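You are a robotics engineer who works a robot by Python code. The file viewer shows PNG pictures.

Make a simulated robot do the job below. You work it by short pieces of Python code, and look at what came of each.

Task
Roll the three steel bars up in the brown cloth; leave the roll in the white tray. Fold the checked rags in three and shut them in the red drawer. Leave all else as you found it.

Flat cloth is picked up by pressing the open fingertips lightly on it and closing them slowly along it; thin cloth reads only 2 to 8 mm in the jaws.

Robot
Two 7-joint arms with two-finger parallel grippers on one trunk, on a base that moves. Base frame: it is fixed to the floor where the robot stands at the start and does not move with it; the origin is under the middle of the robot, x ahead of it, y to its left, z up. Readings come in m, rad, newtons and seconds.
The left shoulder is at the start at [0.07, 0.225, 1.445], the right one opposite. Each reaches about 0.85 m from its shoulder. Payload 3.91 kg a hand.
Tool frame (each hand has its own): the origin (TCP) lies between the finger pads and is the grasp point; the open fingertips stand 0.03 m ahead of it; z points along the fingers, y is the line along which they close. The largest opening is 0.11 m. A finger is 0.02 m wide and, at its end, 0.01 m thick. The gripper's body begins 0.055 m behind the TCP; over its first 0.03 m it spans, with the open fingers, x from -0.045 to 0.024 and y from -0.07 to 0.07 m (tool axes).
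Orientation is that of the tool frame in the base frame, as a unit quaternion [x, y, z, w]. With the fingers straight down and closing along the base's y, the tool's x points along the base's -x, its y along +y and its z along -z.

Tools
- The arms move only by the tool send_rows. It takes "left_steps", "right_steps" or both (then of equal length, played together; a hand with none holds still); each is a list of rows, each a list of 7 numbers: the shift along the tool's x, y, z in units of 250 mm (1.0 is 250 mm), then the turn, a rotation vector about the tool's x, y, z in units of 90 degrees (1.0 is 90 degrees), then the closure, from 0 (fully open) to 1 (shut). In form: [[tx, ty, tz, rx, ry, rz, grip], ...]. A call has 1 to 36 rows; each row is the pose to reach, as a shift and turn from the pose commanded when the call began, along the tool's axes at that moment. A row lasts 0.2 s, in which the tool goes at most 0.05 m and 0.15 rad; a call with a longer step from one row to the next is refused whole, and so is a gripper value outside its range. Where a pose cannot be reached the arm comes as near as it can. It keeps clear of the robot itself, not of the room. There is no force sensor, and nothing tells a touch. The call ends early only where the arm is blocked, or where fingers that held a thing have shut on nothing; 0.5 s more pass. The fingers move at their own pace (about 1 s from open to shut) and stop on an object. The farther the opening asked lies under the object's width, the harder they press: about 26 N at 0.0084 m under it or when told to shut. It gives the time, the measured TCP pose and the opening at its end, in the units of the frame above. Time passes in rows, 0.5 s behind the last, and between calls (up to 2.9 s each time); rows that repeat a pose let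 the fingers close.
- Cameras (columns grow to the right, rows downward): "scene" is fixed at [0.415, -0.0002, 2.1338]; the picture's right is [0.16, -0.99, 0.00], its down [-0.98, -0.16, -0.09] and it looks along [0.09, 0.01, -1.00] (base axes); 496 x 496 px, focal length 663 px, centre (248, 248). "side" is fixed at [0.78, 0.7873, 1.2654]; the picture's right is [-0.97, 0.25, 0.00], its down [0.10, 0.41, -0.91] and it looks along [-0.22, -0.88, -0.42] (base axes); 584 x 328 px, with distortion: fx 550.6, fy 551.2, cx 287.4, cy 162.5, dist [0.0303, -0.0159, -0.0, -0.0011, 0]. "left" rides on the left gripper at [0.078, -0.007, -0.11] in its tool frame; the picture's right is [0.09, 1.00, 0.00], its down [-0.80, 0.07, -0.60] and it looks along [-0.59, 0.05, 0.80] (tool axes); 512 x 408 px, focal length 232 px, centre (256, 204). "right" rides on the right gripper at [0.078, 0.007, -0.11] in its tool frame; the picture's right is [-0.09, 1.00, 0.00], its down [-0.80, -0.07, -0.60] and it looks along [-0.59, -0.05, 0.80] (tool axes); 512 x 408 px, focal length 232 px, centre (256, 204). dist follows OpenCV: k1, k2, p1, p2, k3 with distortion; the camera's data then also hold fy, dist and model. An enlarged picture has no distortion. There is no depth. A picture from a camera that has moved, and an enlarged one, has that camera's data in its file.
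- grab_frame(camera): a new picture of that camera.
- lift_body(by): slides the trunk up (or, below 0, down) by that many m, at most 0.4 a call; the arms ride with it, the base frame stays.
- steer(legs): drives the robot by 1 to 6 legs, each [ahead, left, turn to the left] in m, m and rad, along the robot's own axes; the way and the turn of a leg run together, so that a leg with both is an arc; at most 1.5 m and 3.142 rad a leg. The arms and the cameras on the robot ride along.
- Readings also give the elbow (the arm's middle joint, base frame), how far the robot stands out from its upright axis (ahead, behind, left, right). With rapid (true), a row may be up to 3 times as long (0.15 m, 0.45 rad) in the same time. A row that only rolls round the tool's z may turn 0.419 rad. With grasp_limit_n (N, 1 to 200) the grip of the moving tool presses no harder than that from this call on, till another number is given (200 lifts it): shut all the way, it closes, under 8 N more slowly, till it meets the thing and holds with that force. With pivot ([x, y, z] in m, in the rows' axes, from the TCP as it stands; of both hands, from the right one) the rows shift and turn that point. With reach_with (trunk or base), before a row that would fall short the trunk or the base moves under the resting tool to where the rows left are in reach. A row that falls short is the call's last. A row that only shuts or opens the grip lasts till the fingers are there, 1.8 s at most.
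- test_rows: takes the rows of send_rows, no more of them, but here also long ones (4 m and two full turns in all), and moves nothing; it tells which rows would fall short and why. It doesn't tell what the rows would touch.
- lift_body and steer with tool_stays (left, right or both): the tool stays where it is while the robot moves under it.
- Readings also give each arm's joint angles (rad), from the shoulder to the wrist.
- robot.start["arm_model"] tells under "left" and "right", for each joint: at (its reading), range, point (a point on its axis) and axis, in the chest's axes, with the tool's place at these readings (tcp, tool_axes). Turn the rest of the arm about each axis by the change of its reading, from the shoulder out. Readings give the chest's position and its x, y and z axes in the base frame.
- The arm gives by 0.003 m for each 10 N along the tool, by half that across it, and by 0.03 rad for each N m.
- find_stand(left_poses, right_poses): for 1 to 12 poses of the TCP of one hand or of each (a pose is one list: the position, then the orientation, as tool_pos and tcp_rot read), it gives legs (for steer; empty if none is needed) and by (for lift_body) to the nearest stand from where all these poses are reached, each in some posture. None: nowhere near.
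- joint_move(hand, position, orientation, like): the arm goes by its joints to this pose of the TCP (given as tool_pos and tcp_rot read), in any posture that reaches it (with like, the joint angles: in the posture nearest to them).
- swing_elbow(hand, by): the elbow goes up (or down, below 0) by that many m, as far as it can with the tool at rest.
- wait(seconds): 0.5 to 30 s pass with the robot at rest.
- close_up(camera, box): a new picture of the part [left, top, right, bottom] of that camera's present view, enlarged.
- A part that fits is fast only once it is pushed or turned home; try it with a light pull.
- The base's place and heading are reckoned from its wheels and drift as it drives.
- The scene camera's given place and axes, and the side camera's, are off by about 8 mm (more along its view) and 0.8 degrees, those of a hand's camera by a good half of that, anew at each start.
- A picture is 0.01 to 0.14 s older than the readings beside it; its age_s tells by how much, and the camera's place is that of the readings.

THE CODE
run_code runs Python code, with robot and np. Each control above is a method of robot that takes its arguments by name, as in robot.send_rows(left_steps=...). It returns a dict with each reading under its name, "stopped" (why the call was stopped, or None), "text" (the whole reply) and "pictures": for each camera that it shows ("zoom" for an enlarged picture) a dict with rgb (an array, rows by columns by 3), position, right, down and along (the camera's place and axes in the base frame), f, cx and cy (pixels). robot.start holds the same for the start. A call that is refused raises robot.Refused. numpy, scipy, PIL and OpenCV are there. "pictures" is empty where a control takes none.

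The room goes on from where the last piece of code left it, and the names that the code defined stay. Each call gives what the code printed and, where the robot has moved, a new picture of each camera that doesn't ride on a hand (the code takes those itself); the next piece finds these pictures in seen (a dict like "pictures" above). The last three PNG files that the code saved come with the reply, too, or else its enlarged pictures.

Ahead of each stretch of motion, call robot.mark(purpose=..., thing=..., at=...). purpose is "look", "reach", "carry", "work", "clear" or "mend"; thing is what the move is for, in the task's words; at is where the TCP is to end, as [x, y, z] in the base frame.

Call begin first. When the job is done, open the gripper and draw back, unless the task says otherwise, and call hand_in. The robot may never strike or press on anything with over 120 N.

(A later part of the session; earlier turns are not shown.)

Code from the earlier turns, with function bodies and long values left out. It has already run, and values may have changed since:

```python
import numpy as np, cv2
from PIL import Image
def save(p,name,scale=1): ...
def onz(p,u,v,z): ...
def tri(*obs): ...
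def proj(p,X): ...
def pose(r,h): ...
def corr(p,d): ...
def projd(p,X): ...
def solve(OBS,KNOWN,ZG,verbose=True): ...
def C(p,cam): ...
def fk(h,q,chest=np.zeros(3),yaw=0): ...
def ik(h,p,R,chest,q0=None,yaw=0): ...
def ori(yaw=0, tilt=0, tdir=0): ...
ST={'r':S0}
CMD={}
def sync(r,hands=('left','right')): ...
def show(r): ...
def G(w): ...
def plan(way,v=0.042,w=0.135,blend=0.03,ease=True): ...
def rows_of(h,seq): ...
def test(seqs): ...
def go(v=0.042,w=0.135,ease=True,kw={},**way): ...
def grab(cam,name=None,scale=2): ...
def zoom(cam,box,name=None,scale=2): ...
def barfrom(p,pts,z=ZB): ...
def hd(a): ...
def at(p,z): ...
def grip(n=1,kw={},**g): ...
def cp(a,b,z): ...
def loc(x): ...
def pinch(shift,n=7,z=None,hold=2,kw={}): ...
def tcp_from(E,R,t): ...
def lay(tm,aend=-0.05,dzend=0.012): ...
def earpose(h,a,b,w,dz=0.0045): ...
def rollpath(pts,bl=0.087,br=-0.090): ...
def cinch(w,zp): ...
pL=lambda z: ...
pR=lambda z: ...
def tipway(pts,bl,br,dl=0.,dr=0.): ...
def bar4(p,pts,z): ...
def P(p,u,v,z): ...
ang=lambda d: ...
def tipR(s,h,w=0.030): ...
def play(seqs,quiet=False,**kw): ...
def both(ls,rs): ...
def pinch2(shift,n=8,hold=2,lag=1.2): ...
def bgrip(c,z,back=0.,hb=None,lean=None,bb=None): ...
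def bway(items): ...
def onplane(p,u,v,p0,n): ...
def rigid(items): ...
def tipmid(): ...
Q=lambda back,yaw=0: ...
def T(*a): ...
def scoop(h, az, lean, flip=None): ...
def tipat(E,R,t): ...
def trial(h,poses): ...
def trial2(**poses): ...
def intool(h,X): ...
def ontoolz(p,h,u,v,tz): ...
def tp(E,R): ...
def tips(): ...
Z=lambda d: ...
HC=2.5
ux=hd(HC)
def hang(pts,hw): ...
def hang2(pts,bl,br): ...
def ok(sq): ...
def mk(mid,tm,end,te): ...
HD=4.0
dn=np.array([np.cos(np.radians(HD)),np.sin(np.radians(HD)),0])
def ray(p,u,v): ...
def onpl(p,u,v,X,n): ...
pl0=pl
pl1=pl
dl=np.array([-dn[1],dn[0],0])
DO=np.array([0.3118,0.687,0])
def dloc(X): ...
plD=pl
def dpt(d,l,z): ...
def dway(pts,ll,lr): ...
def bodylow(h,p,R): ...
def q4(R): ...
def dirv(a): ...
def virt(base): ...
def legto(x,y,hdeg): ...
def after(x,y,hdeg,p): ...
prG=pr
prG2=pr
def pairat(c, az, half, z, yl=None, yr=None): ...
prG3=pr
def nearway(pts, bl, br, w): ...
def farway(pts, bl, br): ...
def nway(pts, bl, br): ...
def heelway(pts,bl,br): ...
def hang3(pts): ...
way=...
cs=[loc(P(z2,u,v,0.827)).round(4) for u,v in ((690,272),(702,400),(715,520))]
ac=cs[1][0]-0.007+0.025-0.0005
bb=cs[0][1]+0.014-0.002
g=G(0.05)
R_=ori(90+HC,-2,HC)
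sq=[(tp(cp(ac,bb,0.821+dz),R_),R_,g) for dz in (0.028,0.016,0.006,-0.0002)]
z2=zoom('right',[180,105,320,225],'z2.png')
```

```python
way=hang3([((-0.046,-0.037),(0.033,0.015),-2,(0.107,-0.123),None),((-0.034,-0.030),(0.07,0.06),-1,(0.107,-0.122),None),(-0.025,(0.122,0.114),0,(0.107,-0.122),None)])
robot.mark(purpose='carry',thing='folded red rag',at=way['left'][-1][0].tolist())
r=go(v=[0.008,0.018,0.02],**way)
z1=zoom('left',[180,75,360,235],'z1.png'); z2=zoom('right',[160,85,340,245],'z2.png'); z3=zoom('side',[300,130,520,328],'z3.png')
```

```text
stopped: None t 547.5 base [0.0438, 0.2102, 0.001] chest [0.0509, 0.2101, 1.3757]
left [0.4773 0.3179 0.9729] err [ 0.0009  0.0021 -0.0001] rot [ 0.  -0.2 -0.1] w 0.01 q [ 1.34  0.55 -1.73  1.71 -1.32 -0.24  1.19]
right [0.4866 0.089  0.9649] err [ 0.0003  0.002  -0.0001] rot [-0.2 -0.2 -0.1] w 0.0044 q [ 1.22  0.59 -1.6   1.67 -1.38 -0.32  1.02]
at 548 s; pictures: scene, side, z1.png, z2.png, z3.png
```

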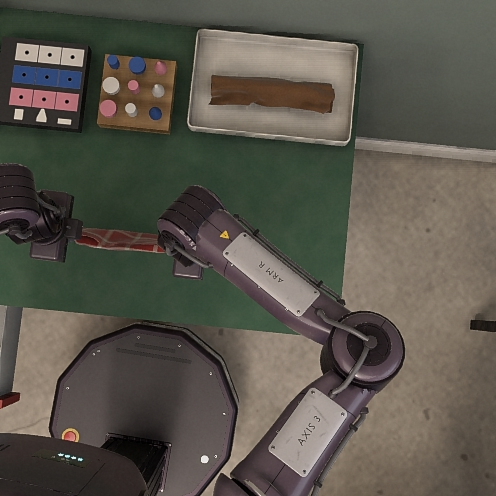

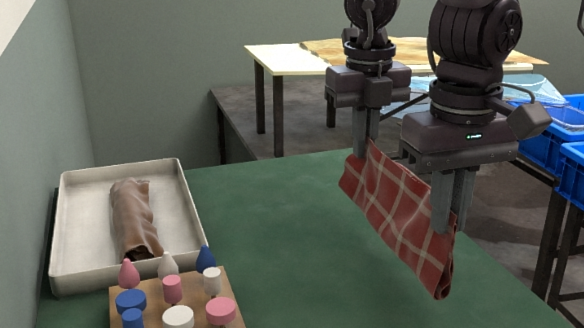

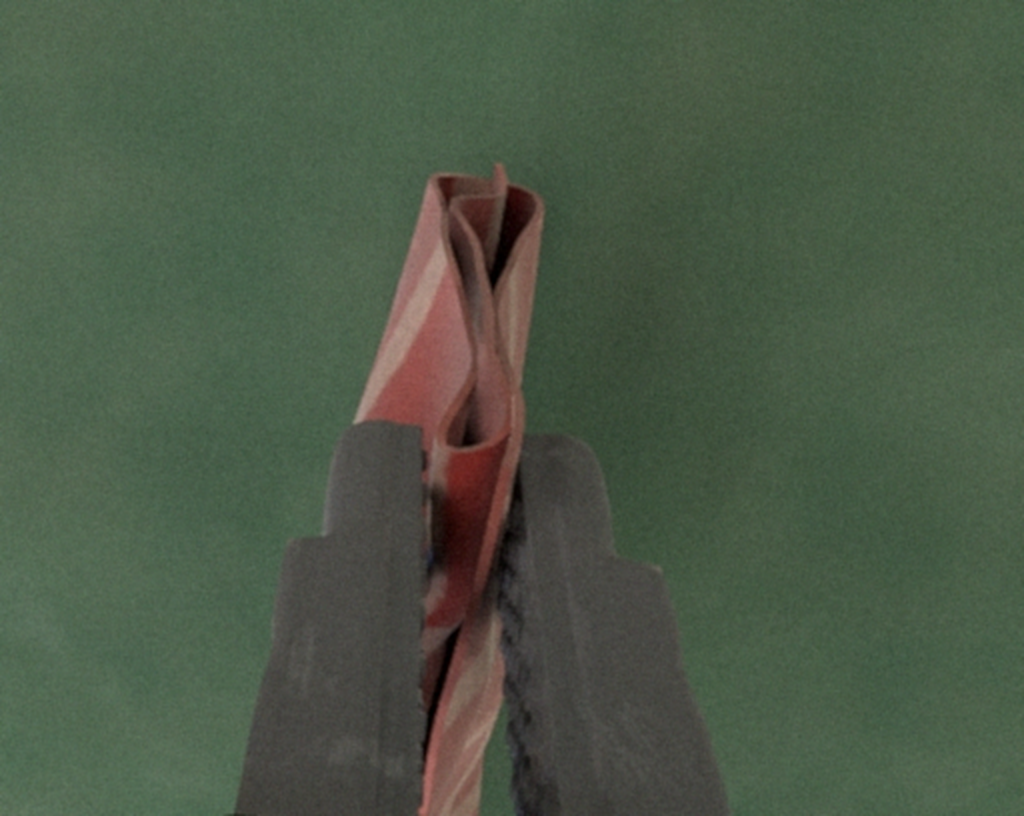

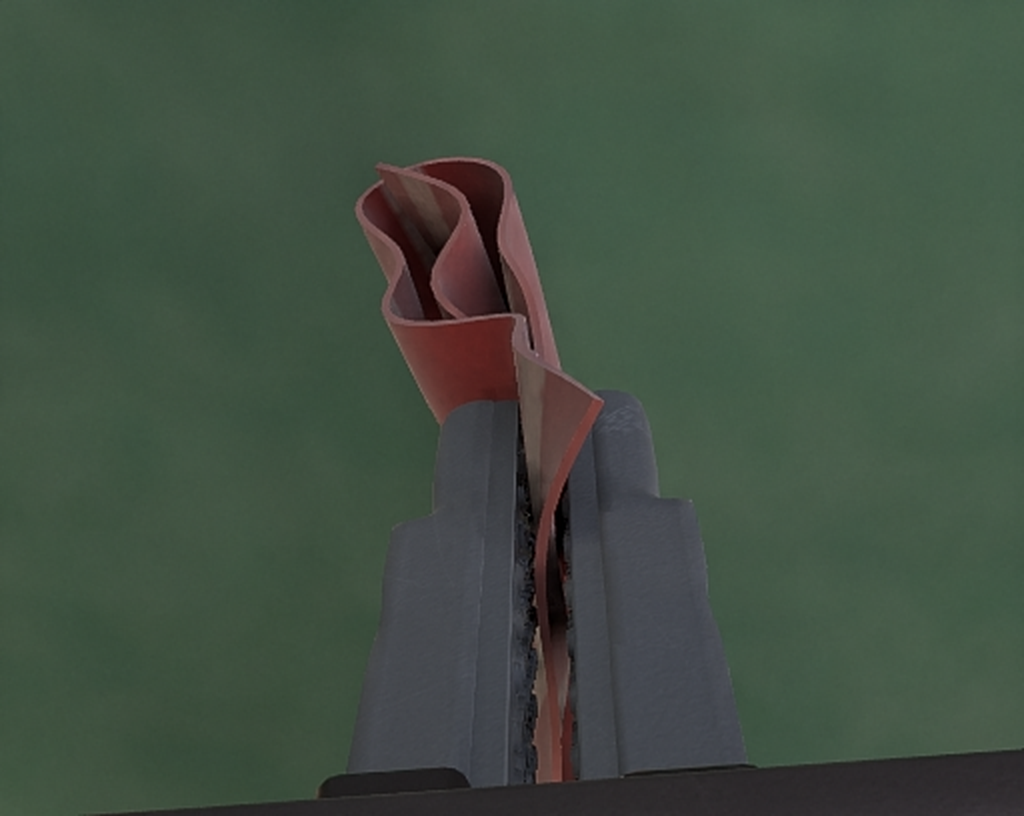

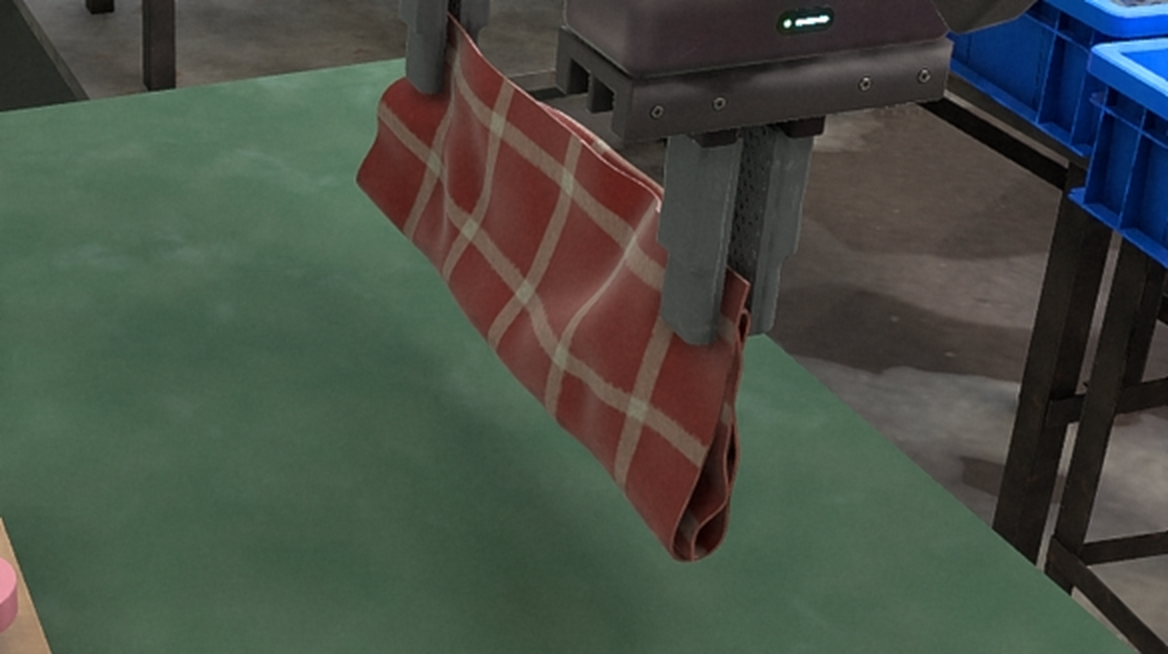

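```python
print(loc(T((z3,690,562),(z1,485,180))[0]),loc(T((z3,358,180),(z2,362,205))[0]))
tgt=DO+dn*(-0.05)+dl*(-0.008); M=tipmid(); b=ST['r']['robot x, y, heading']
leg=legto(b[0]+tgt[0]-M[0]+0.005,b[1]+tgt[1]-M[1]-0.006,0); print(leg)
robot.mark(purpose='carry',thing='folded red rag to the red drawer',at=(CMD['left'][0]+np.array([leg[0],leg[1],0])).tolist())
r=robot.steer(legs=[leg]); sync(r); print(r['stopped'],r['robot x, y, heading'],r['left_gripper_width'],r['right_gripper_width'],{h:dloc(x) for h,x in tips().items()})
pl=grab('left','l.png'); pr=grab('right','r.png')
```

```text
[-0.0176  0.1224  0.8548] [ 0.0046 -0.1397  0.8809]
[-0.21363701526100864, 0.46822190679242365, -0.001]
None [-0.1663, 0.7009, 0.002] 0.01 0.0044 {'left': array([-0.0351,  0.1253,  0.9424]), 'right': array([-0.0427, -0.1034,  0.9356])}
at 552 s; pictures: scene, side, l.png, r.png
```

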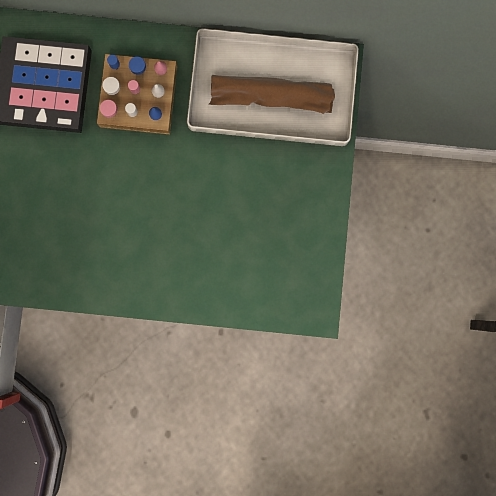

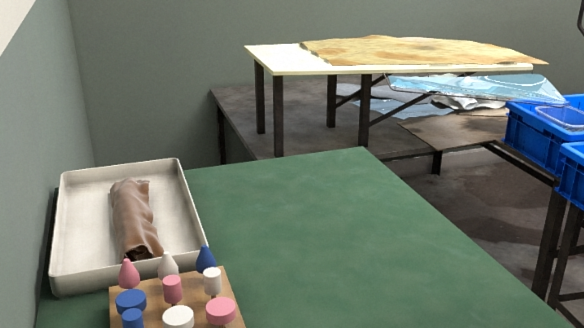

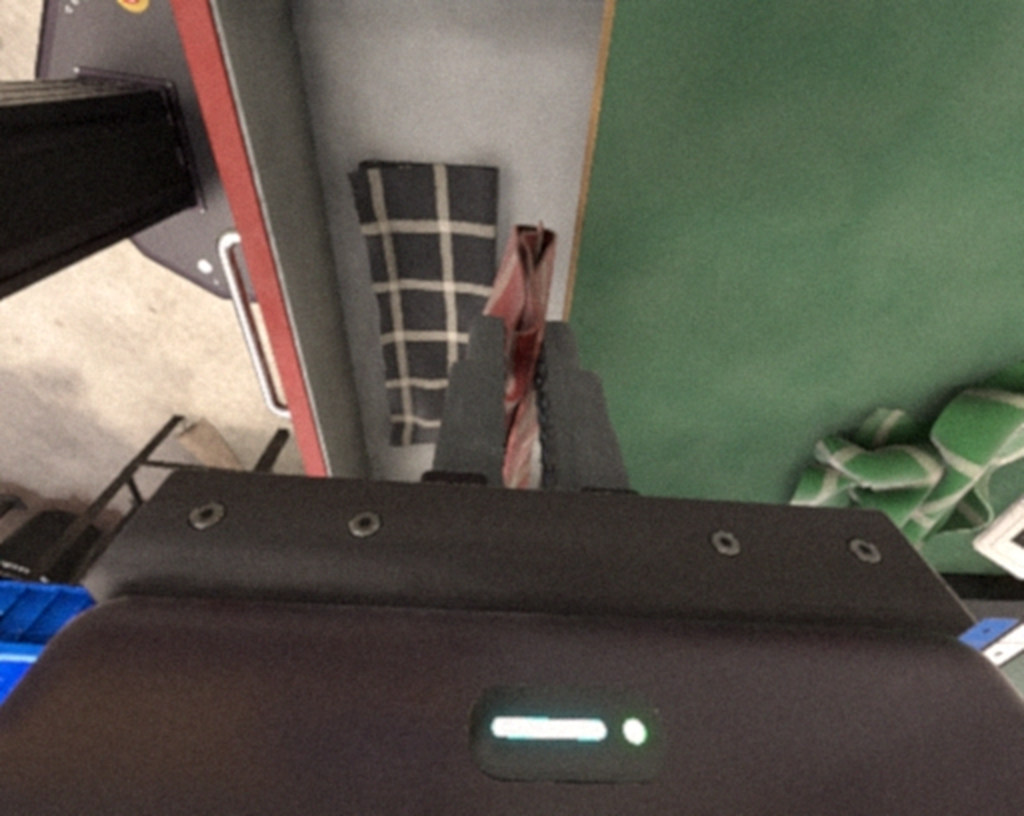

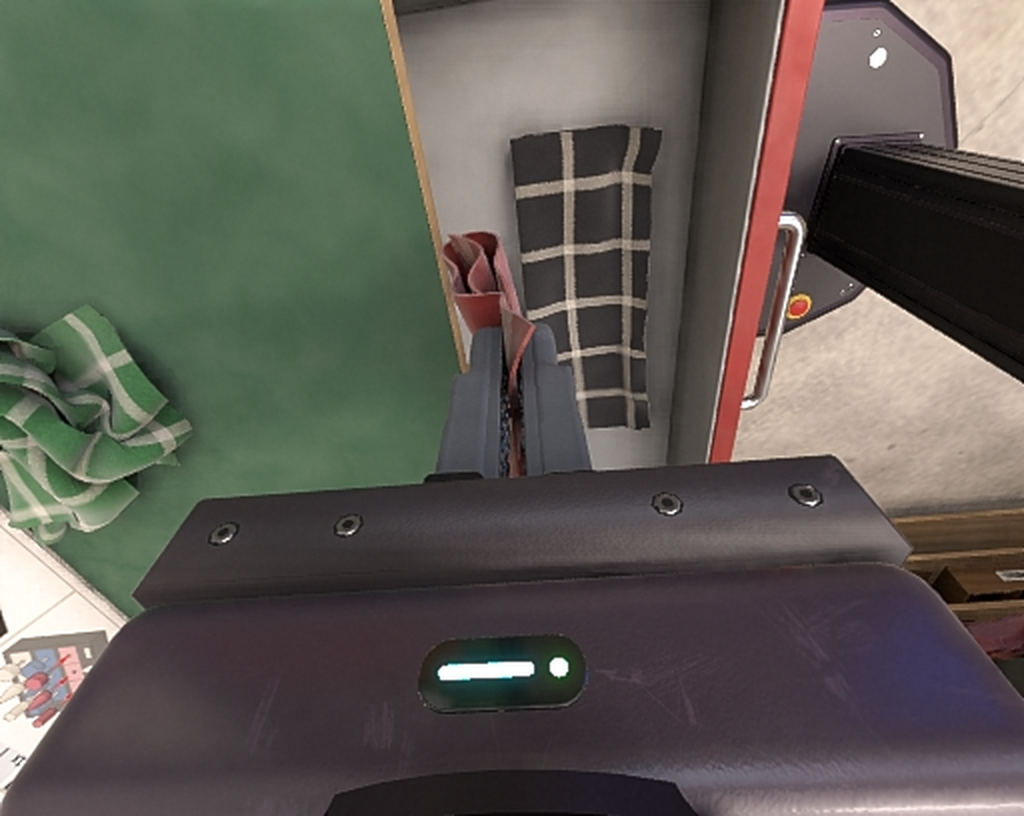

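```python
print('edge L',dloc(P(pl,616,0,0.82)),dloc(P(pl,571,318,0.82)),'R',dloc(P(pr,379,0,0.82)),dloc(P(pr,462,370,0.82)))
print('front inner L',dloc(P(pl,208,0,0.783)),dloc(P(pl,326,475,0.783)),'R',dloc(P(pr,788,0,0.783)),dloc(P(pr,712,462,0.783)))
print('black',[dloc(P(pl,u,v,0.687)) for u,v in ((349,172),(497,168))],[dloc(P(pr,u,v,0.687)) for u,v in ((510,139),(661,130))])
print('black tri',dloc(T((pl,497,168),(pr,588,428))[0]),dloc(T((pl,349,172),(pr,650,430))[0]),dloc(T((pl,390,445),(pr,661,130))[0]))
plD2=pl; prD2=pr
```

```text
edge L [0.0004 0.2189 0.82  ] [0.0012 0.0747 0.82  ] R [ 0.0002 -0.2126  0.82  ] [-0.0002 -0.0311  0.82  ]
front inner L [-0.1869  0.2107  0.783 ] [-0.1877 -0.1053  0.783 ] R [-0.1851 -0.1926  0.783 ] [-0.1877  0.1082  0.783 ]
black [array([-0.1605,  0.1215,  0.687 ]), array([-0.0488,  0.1308,  0.687 ])] [array([-0.045 , -0.1414,  0.687 ]), array([-0.1538, -0.1335,  0.687 ])]
black tri [-0.0707  0.1303  0.6965] [-0.1529  0.1264  0.7121] [-0.1498 -0.1359  0.7057]
at 552 s; pictures: none, as the robot has not moved
```

```python
z1=zoom('left',[160,70,290,235],'z1.png'); z2=zoom('right',[230,50,350,230],'z2.png')
```

```text
at 552 s; pictures: z1.png, z2.png
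```

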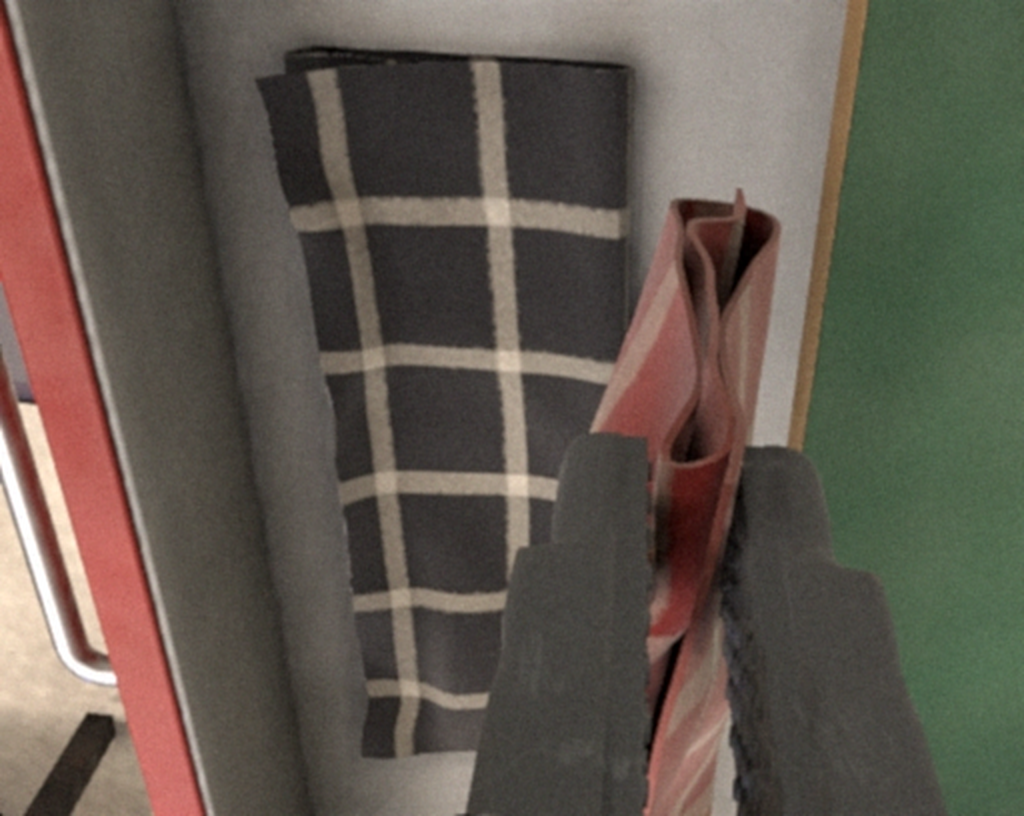

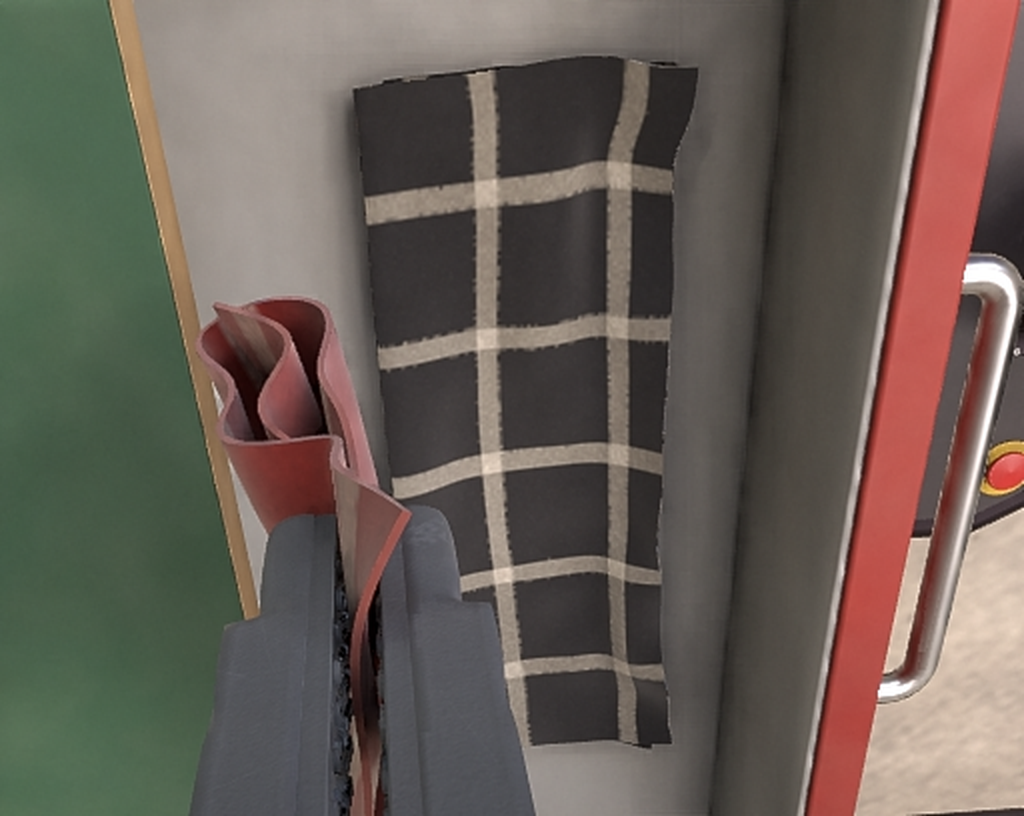

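```python
for n,a,b_ in (('near1',(347,213),(623,665)),('near2',(374,358),(617,568)),('near3',(387,484),(617,455)),('near4',(401,600),(618,326)),('near5',(408,690),(619,175)),('mid1',(495,212),(513,672)),('mid2',(508,361),(502,574)),('mid3',(517,484),(491,462)),('cL',(258,80),(670,743)),('cL low',(288,54),(650,748)),('cR',(362,757),(697,69))):
    X,res=T((z1,*a),(z2,*b_)); print(n,dloc(X),res)
```

```text
near1 [-0.1347  0.0877  0.6997] [0.0011, 0.0011]
near2 [-0.1312  0.0396  0.6985] [0.0008, 0.0008]
near3 [-0.1308 -0.0092  0.6973] [0.0012, 0.0012]
near4 [-0.1294 -0.0589  0.6995] [0.0009, 0.0009]
near5 [-0.1302 -0.1069  0.6956] [0.0016, 0.0016]
mid1 [-0.0882  0.0892  0.6944] [0.0015, 0.0015]
mid2 [-0.0855  0.0394  0.6939] [0.0014, 0.0014]
mid3 [-0.0835 -0.0097  0.6914] [0.0013, 0.0013]
cL [-0.1544  0.1263  0.709 ] [0.0009, 0.0009]
cL low [-0.1466  0.1326  0.7035] [0.0005, 0.0005]
cR [-0.1503 -0.1356  0.7066] [0.0012, 0.0012]
at 552 s; pictures: none, as the robot has not moved
```

```python
def dway2(pts):
    way={'left':[],'right':[]}; pr_=lambda x:(x if hasattr(x,'__len__') else (x,x))
    for d,zz,ti,l,g in pts:
        for h,s,d_,z_,l_ in zip(('left','right'),(1,-1),pr_(d),pr_(zz),l):
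            R=ori(-90*s+HD,ti,HD); way[h].append((tp(dpt(d_,l_,z_),R),R,g))
    return way
LL=(0.110,-0.119)
way=dway2([((-0.040,-0.048),(0.86,0.848),-3,LL,None),((-0.034,-0.036),(0.789,0.772),-5,LL,None),((-0.055,-0.052),(0.770,0.757),-6,LL,None),((-0.092,-0.083),(0.742,0.736),-7,LL,None),((-0.121,-0.108),(0.721,0.719),-7,LL,None)])
sq=plan(way,v=[0.035,0.025,0.015,0.016,0.014]); print(ok(sq))
for h in ('left','right'):
    for p,R,_ in sq[h][5::2]+sq[h][-1:]: print(h,bodylow(h,p,R))
if ok(sq).startswith('ok'):
    robot.mark(purpose='carry',thing='folded red rag into the red drawer',at=way['left'][-1][0].tolist())
    r=play(sq); z1=zoom('left',[160,70,440,270],'z1.png'); z2=zoom('right',[70,70,350,270],'z2.png')
```

```text
ok 15
left [array([0.0272, 0.11  , 0.8936]), array([-0.1123,  0.11  ,  0.8824])]
left [array([0.0119, 0.11  , 0.8669]), array([-0.1274,  0.11  ,  0.8529])]
left [array([-0.0133,  0.11  ,  0.8486]), array([-0.1524,  0.11  ,  0.8327])]
left [array([-0.0383,  0.11  ,  0.8309]), array([-0.1773,  0.11  ,  0.8139])]
left [array([-0.0585,  0.11  ,  0.8164]), array([-0.1974,  0.11  ,  0.7993])]
left [array([-0.0619,  0.11  ,  0.8139]), array([-0.2008,  0.11  ,  0.7968])]
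right [array([-0.1154, -0.119 ,  0.8665]), array([ 0.0241, -0.119 ,  0.8778])]
right [array([-0.1258, -0.119 ,  0.8388]), array([ 0.0135, -0.119 ,  0.8528])]
right [array([-0.1464, -0.119 ,  0.8232]), array([-0.0073, -0.119 ,  0.839 ])]
right [array([-0.1676, -0.119 ,  0.8086]), array([-0.0286, -0.119 ,  0.8256])]
right [array([-0.1849, -0.119 ,  0.7968]), array([-0.046 , -0.119 ,  0.8139])]
right [array([-0.1878, -0.119 ,  0.7948]), array([-0.0489, -0.119 ,  0.8119])]
stopped: None t 556.2 base [-0.166, 0.7014, 0.002] chest [-0.1596, 0.7011, 1.375]
left [0.1804 0.7868 0.751 ] err [ 0.0006 -0.0012  0.0002] rot [0.3 0.3 0.2] w 0.0099 q [ 0.93  0.36 -2.02  1.4  -0.71 -0.58  1.02]
right [0.2097 0.5589 0.7486] err [ 0.001  -0.0016 -0.0002] rot [ 0.1 -0.1 -0.2] w 0.0044 q [ 0.87  0.54 -1.89  1.39 -0.65 -0.54  0.63]
at 556 s; pictures: scene, side, z1.png, z2.png
```

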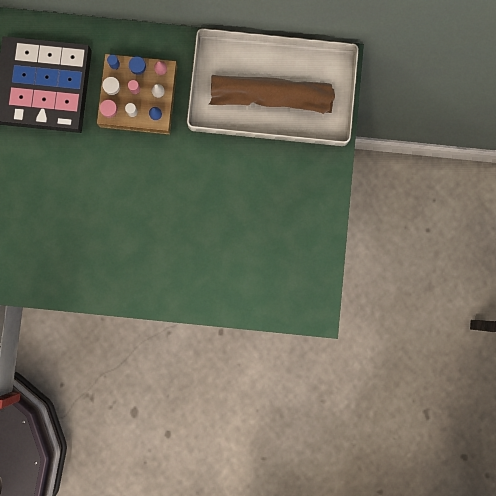

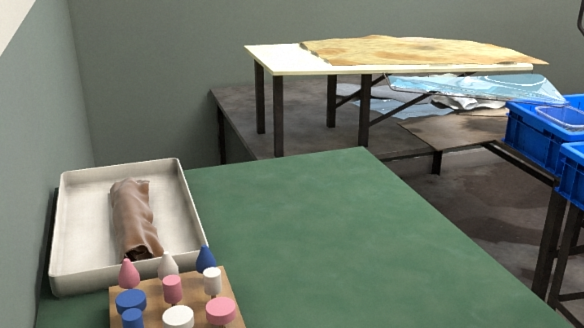

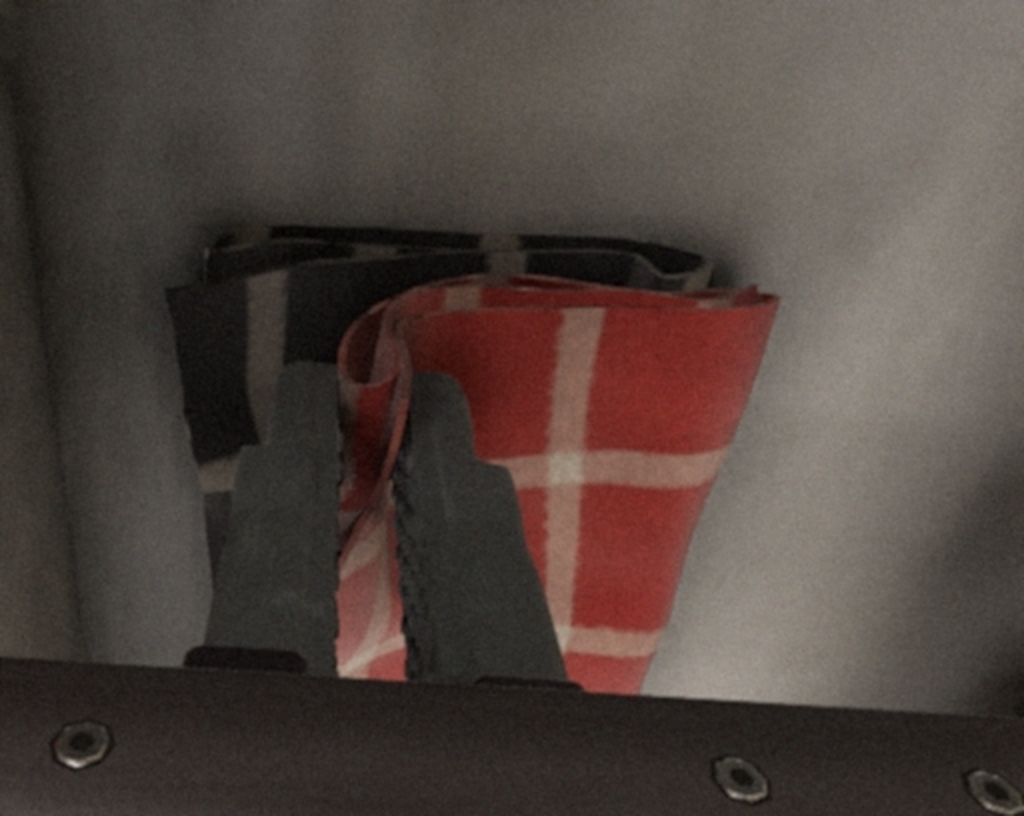

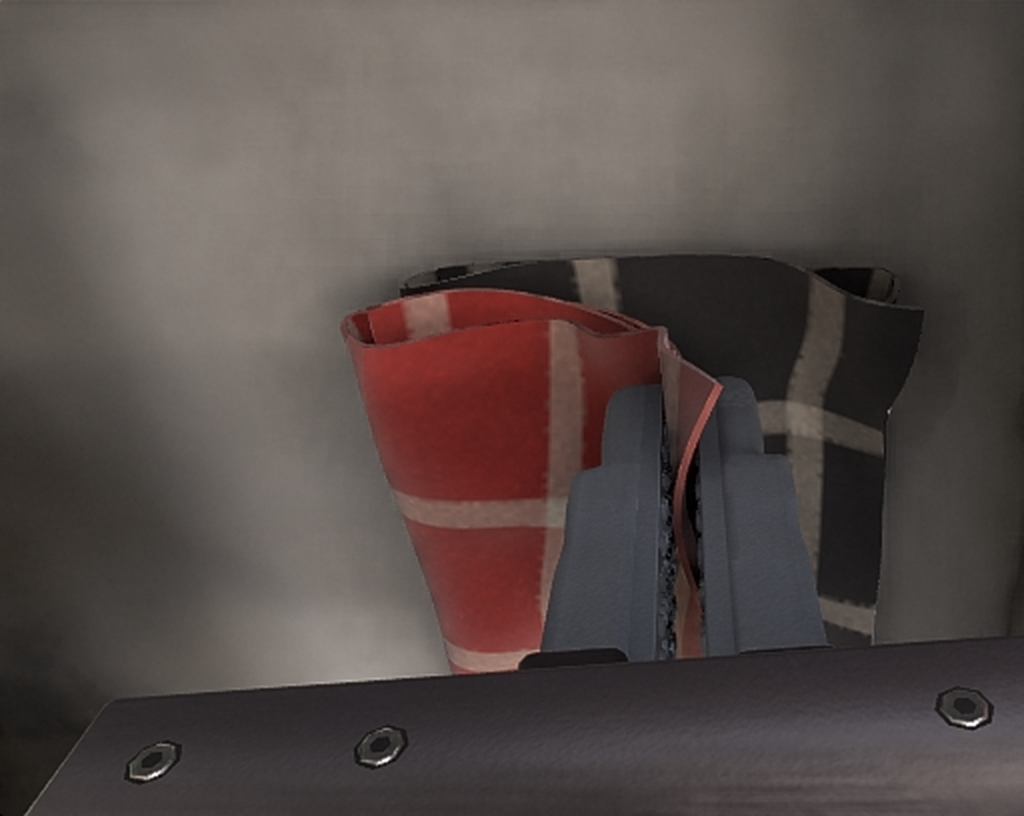

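```python
g=G(0.024)
way=dway2([((-0.126,-0.114),(0.721,0.719),-7,LL,None),((-0.127,-0.116),(0.722,0.721),-7,LL,g),((-0.139,-0.139),(0.726,0.724),-5,(0.118,-0.126),g),(-0.138,0.76,-3,(0.122,-0.128),g),(-0.11,0.86,0,(0.125,-0.125),G(0.028))])
sq=plan(way,v=[0.006,0.0008,0.008,0.02,0.04]); print(ok(sq))
for h in sq: print(min(min(x[2] for x in bodylow(h,p,R)) for p,R,_ in sq[h]))
if ok(sq).startswith('ok'):
    robot.mark(purpose='clear',thing='folded red rag in the red drawer',at=way['left'][-1][0].tolist())
    r=play(sq); z1=zoom('left',[170,60,370,260],'z1.png'); z2=zoom('right',[150,60,350,260],'z2.png')
```

```text
ok 14
0.7968
0.7948
stopped: None t 560.8 base [-0.166, 0.7014, 0.002] chest [-0.1592, 0.7011, 1.3751]
left [0.1939 0.8016 0.8899] err [ 0.0006 -0.0024 -0.0001] rot [ 0.1 -0.2 -0.1] w 0.0289 q [ 1.18  0.54 -1.87  1.77 -1.13 -0.43  1.25]
right [0.2119 0.5526 0.8893] err [ 0.0011 -0.002  -0.0007] rot [ 0.2 -0.3 -0.2] w 0.0275 q [ 1.08  0.7  -1.73  1.76 -1.16 -0.46  0.93]
at 561 s; pictures: scene, side, z1.png, z2.png
```

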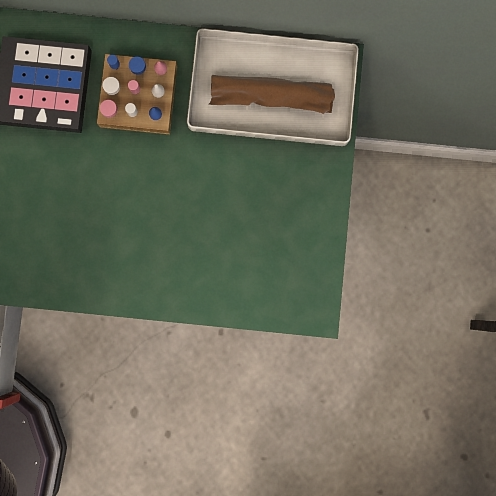

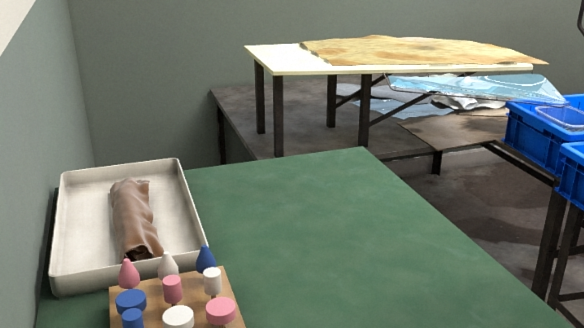

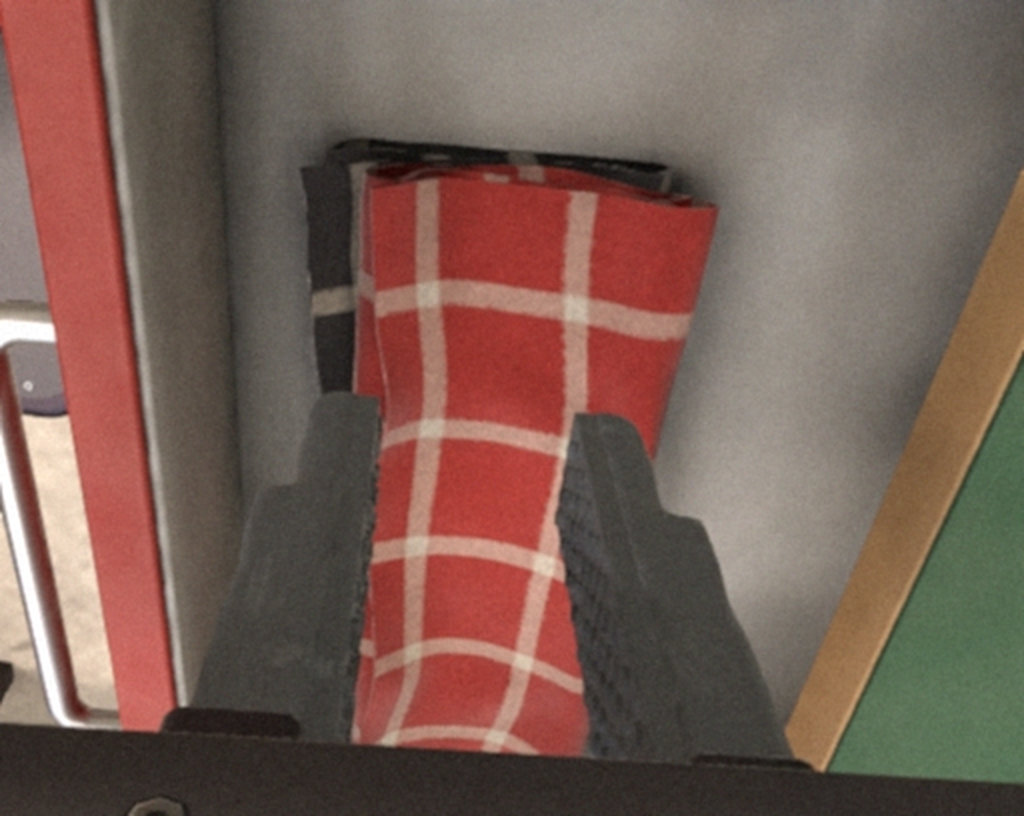

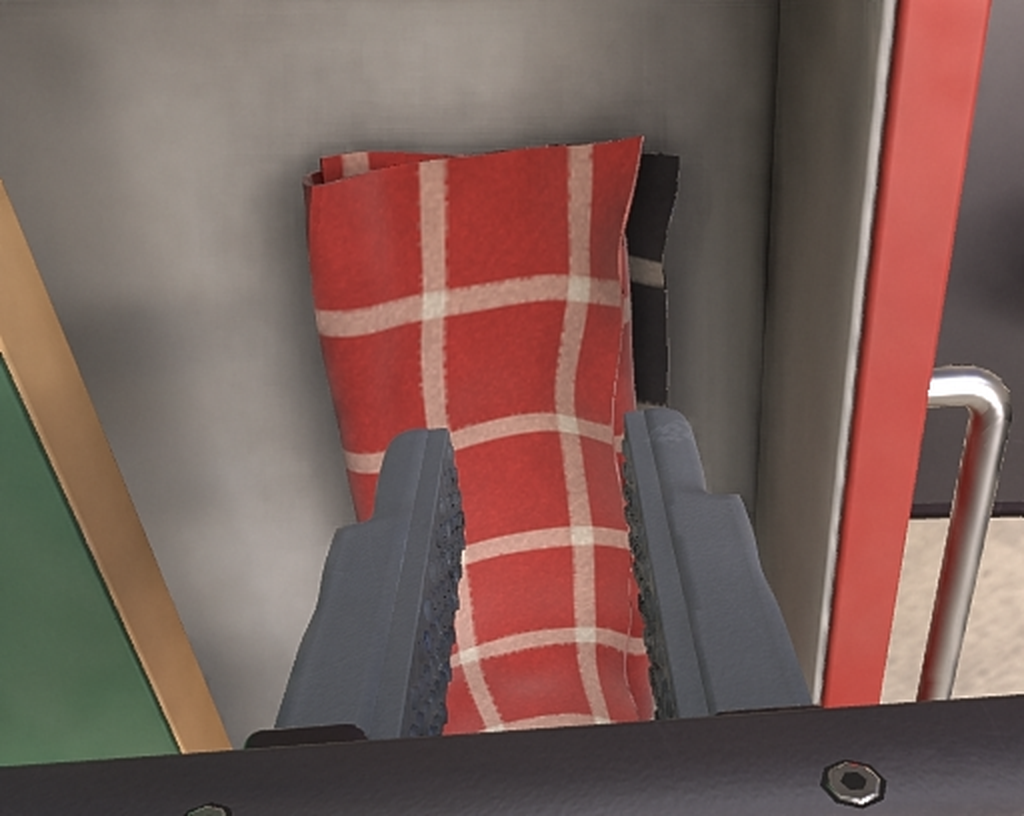

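```python
def crop(p,box,s):
    return Image.fromarray(p['rgb']).crop(box).resize(((box[2]-box[0])*s,(box[3]-box[1])*s),Image.BICUBIC)
crop(prG3,(125,0,265,95),8).save('c1.png'); crop(prG2,(335,0,512,200),5).save('c2.png'); crop(prD2,(0,140,110,285),7).save('c3.png')
for n,p in (('prG3',prG3),('prG2',prG2),('prD2',prD2),('prG',prG)): print(n,np.round(p['position'],3))
```

```text
prG3 [0.496 0.638 1.316]
prG2 [0.591 0.825 1.002]
prD2 [0.273 0.5   1.076]
prG [0.439 0.606 0.99 ]
at 561 s; pictures: c1.png, c2.png, c3.png
```

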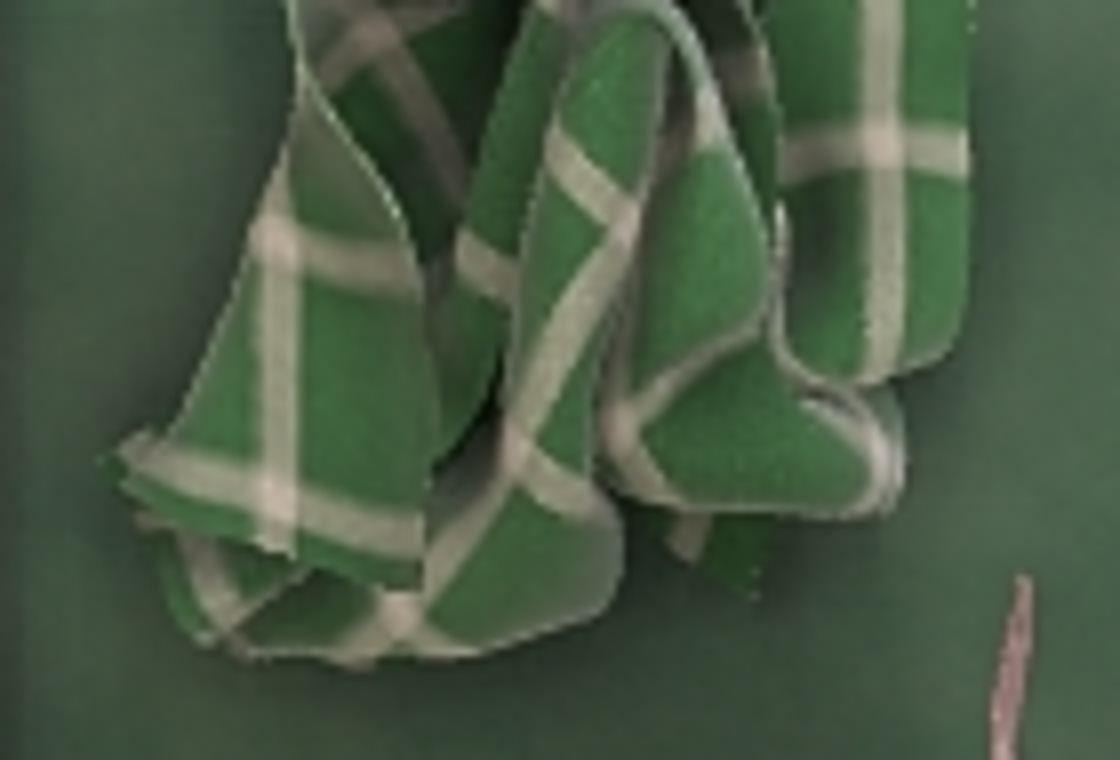

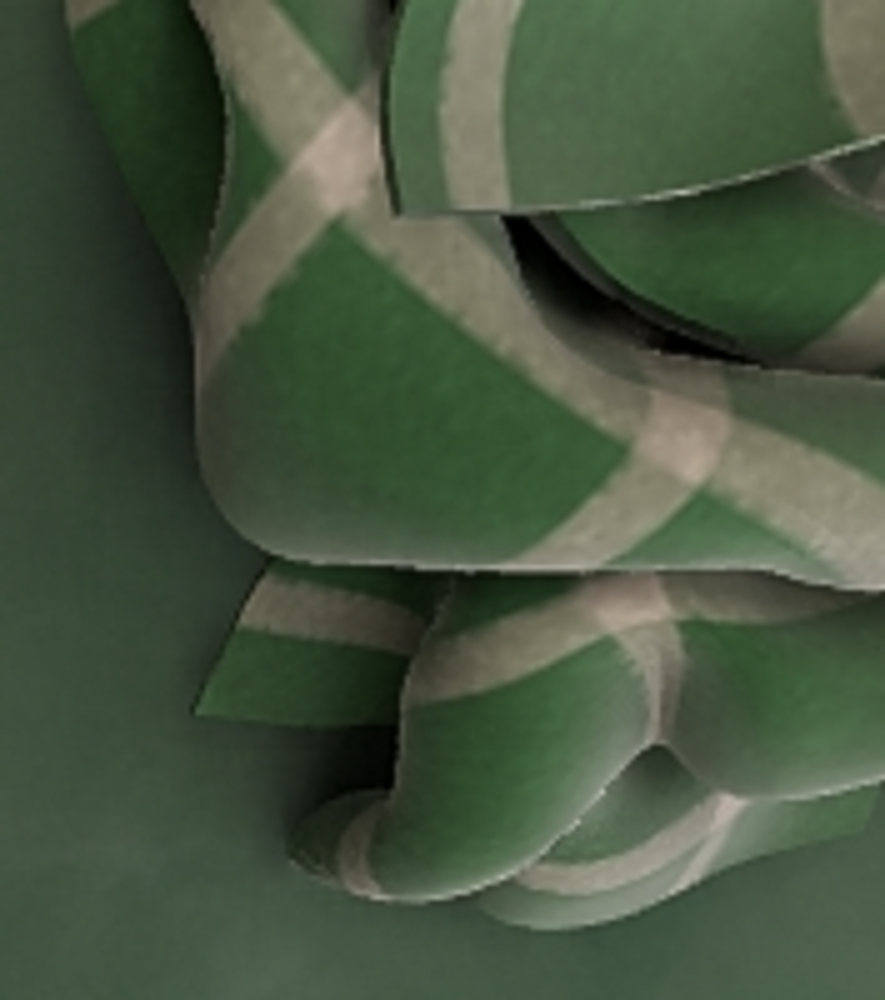

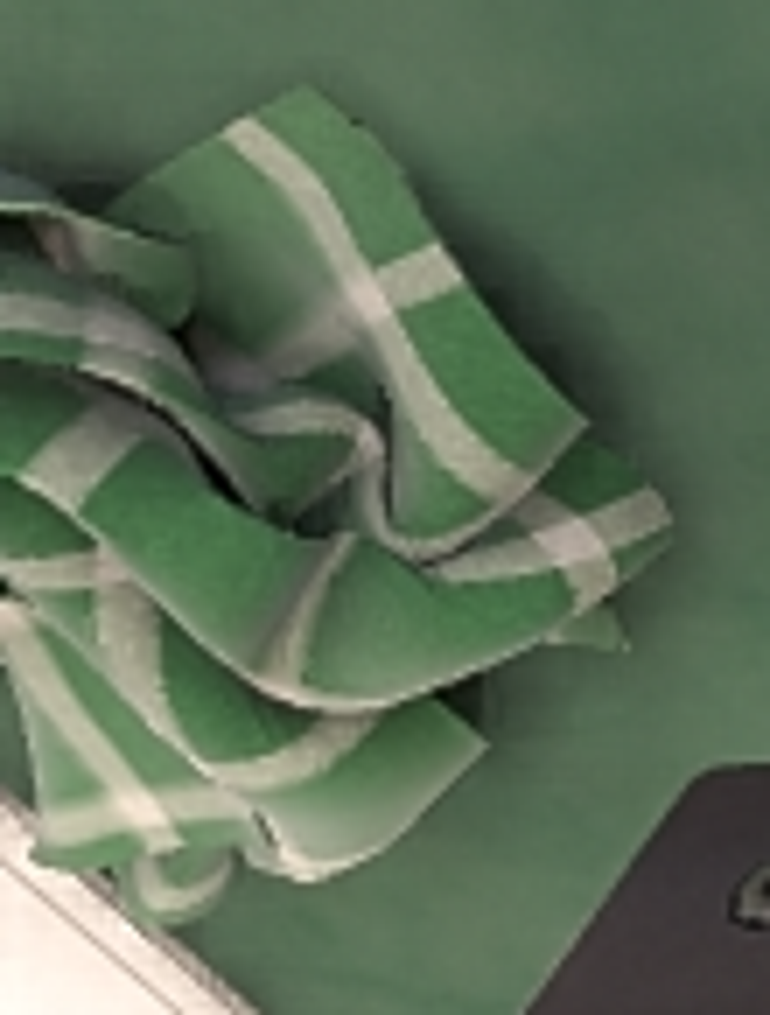

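```python
def g3(u,v): return (prG3,2*(125+u/8),2*(v/8))
def g2(u,v): return (prG2,2*(335+u/5),2*(v/5))
def d2(u,v): return (prD2,2*(u/7),2*(140+v/7))
for n,obs in dict(A=(g3(420,590),g2(398,215)),Astripe=(g3(420,540),g2(478,212)),Along=(g3(420,275),g2(860,148)),B=(g3(755,598),g2(195,714),d2(628,650))).items():
    print(n,*T(*obs))
print('A via D2',T(g3(420,590),g2(398,215),d2(262,825)))
print('Ashort',T(g3(278,550),d2(165,845)),T(g3(105,460),d2(35,860)))
print('C',T(d2(305,85),(pl0,808,322)),T(d2(305,85),(pl1,838,440)))
print('fold top',T(g3(622,560),d2(487,745)),T(g3(360,662),d2(310,882)))
for n,p in (('plD',plD),('plD2',plD2)): print(n,np.round(p['position'],3))
crop(plD2,(385,170,512,290),8).save('c1.png'); crop(pl0,(395,10,512,175),6).save('c2.png')
print('card',P(prG3,245,345,0.82),P(prG3,246,10,0.82))
```

```text
A [0.5978 0.744  0.8593] [0.0002, 0.0002]
Astripe [0.5996 0.7351 0.8578] [0.0002, 0.0002]
Along [0.6111 0.6905 0.8467] [0.0004, 0.0004]
B [0.533  0.7235 0.8247] [0.0004, 0.002, 0.0017]
A via D2 (array([0.5985, 0.7427, 0.8552]), [0.0023, 0.001, 0.0017])
Ashort (array([0.6295, 0.7507, 0.85  ]), [0.0004, 0.0004]) (array([0.664 , 0.7514, 0.8491]), [0.0045, 0.0045])
C (array([0.5247, 0.5968, 0.8218]), [0.0017, 0.0017]) (array([0.5266, 0.5971, 0.8193]), [0.0024, 0.0024])
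fold top (array([0.5582, 0.7291, 0.8419]), [0.005, 0.005]) (array([0.6096, 0.7666, 0.8477]), [0.0004, 0.0004])
plD [0.242 0.86  1.073]
plD2 [0.256 0.88  1.076]
card [0.6875 1.0134 0.82  ] [0.7073 0.6887 0.82  ]
at 561 s; pictures: c1.png, c2.png
```

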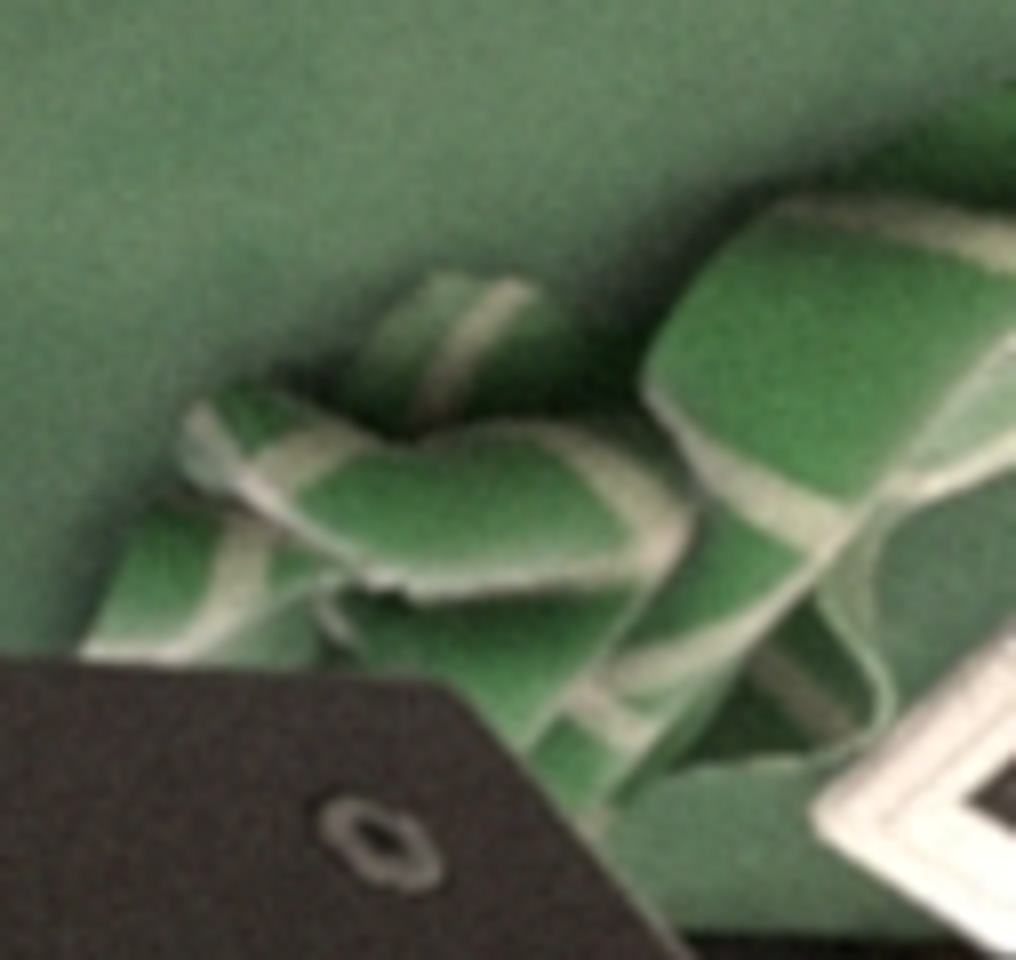

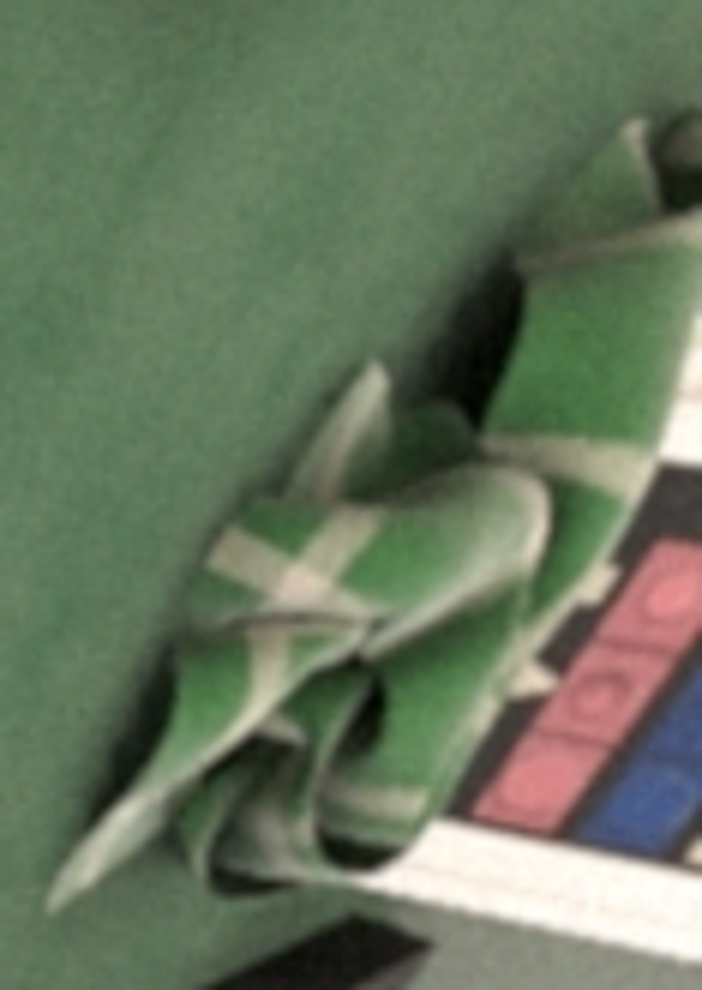

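```python
leg=legto(0.0,0.665,0); print(leg)
robot.mark(purpose='reach',thing='corners of the green checked rag',at=after(0,0.665,0,CMD['left'][0]).tolist())
r=robot.steer(legs=[leg]); sync(r); print(r['stopped'],r['robot x, y, heading'],CMD['left'][0],CMD['right'][0])
pl=grab('left','l.png'); pr=grab('right','r.png')
```

```text
[0.16596354466666363, -0.03656598786666294, -0.002]
None [0.0029, 0.6629, -0.004] [0.3635 0.7629 0.89  ] [0.38   0.5145 0.8892]
at 563 s; pictures: scene, side, l.png, r.png
```

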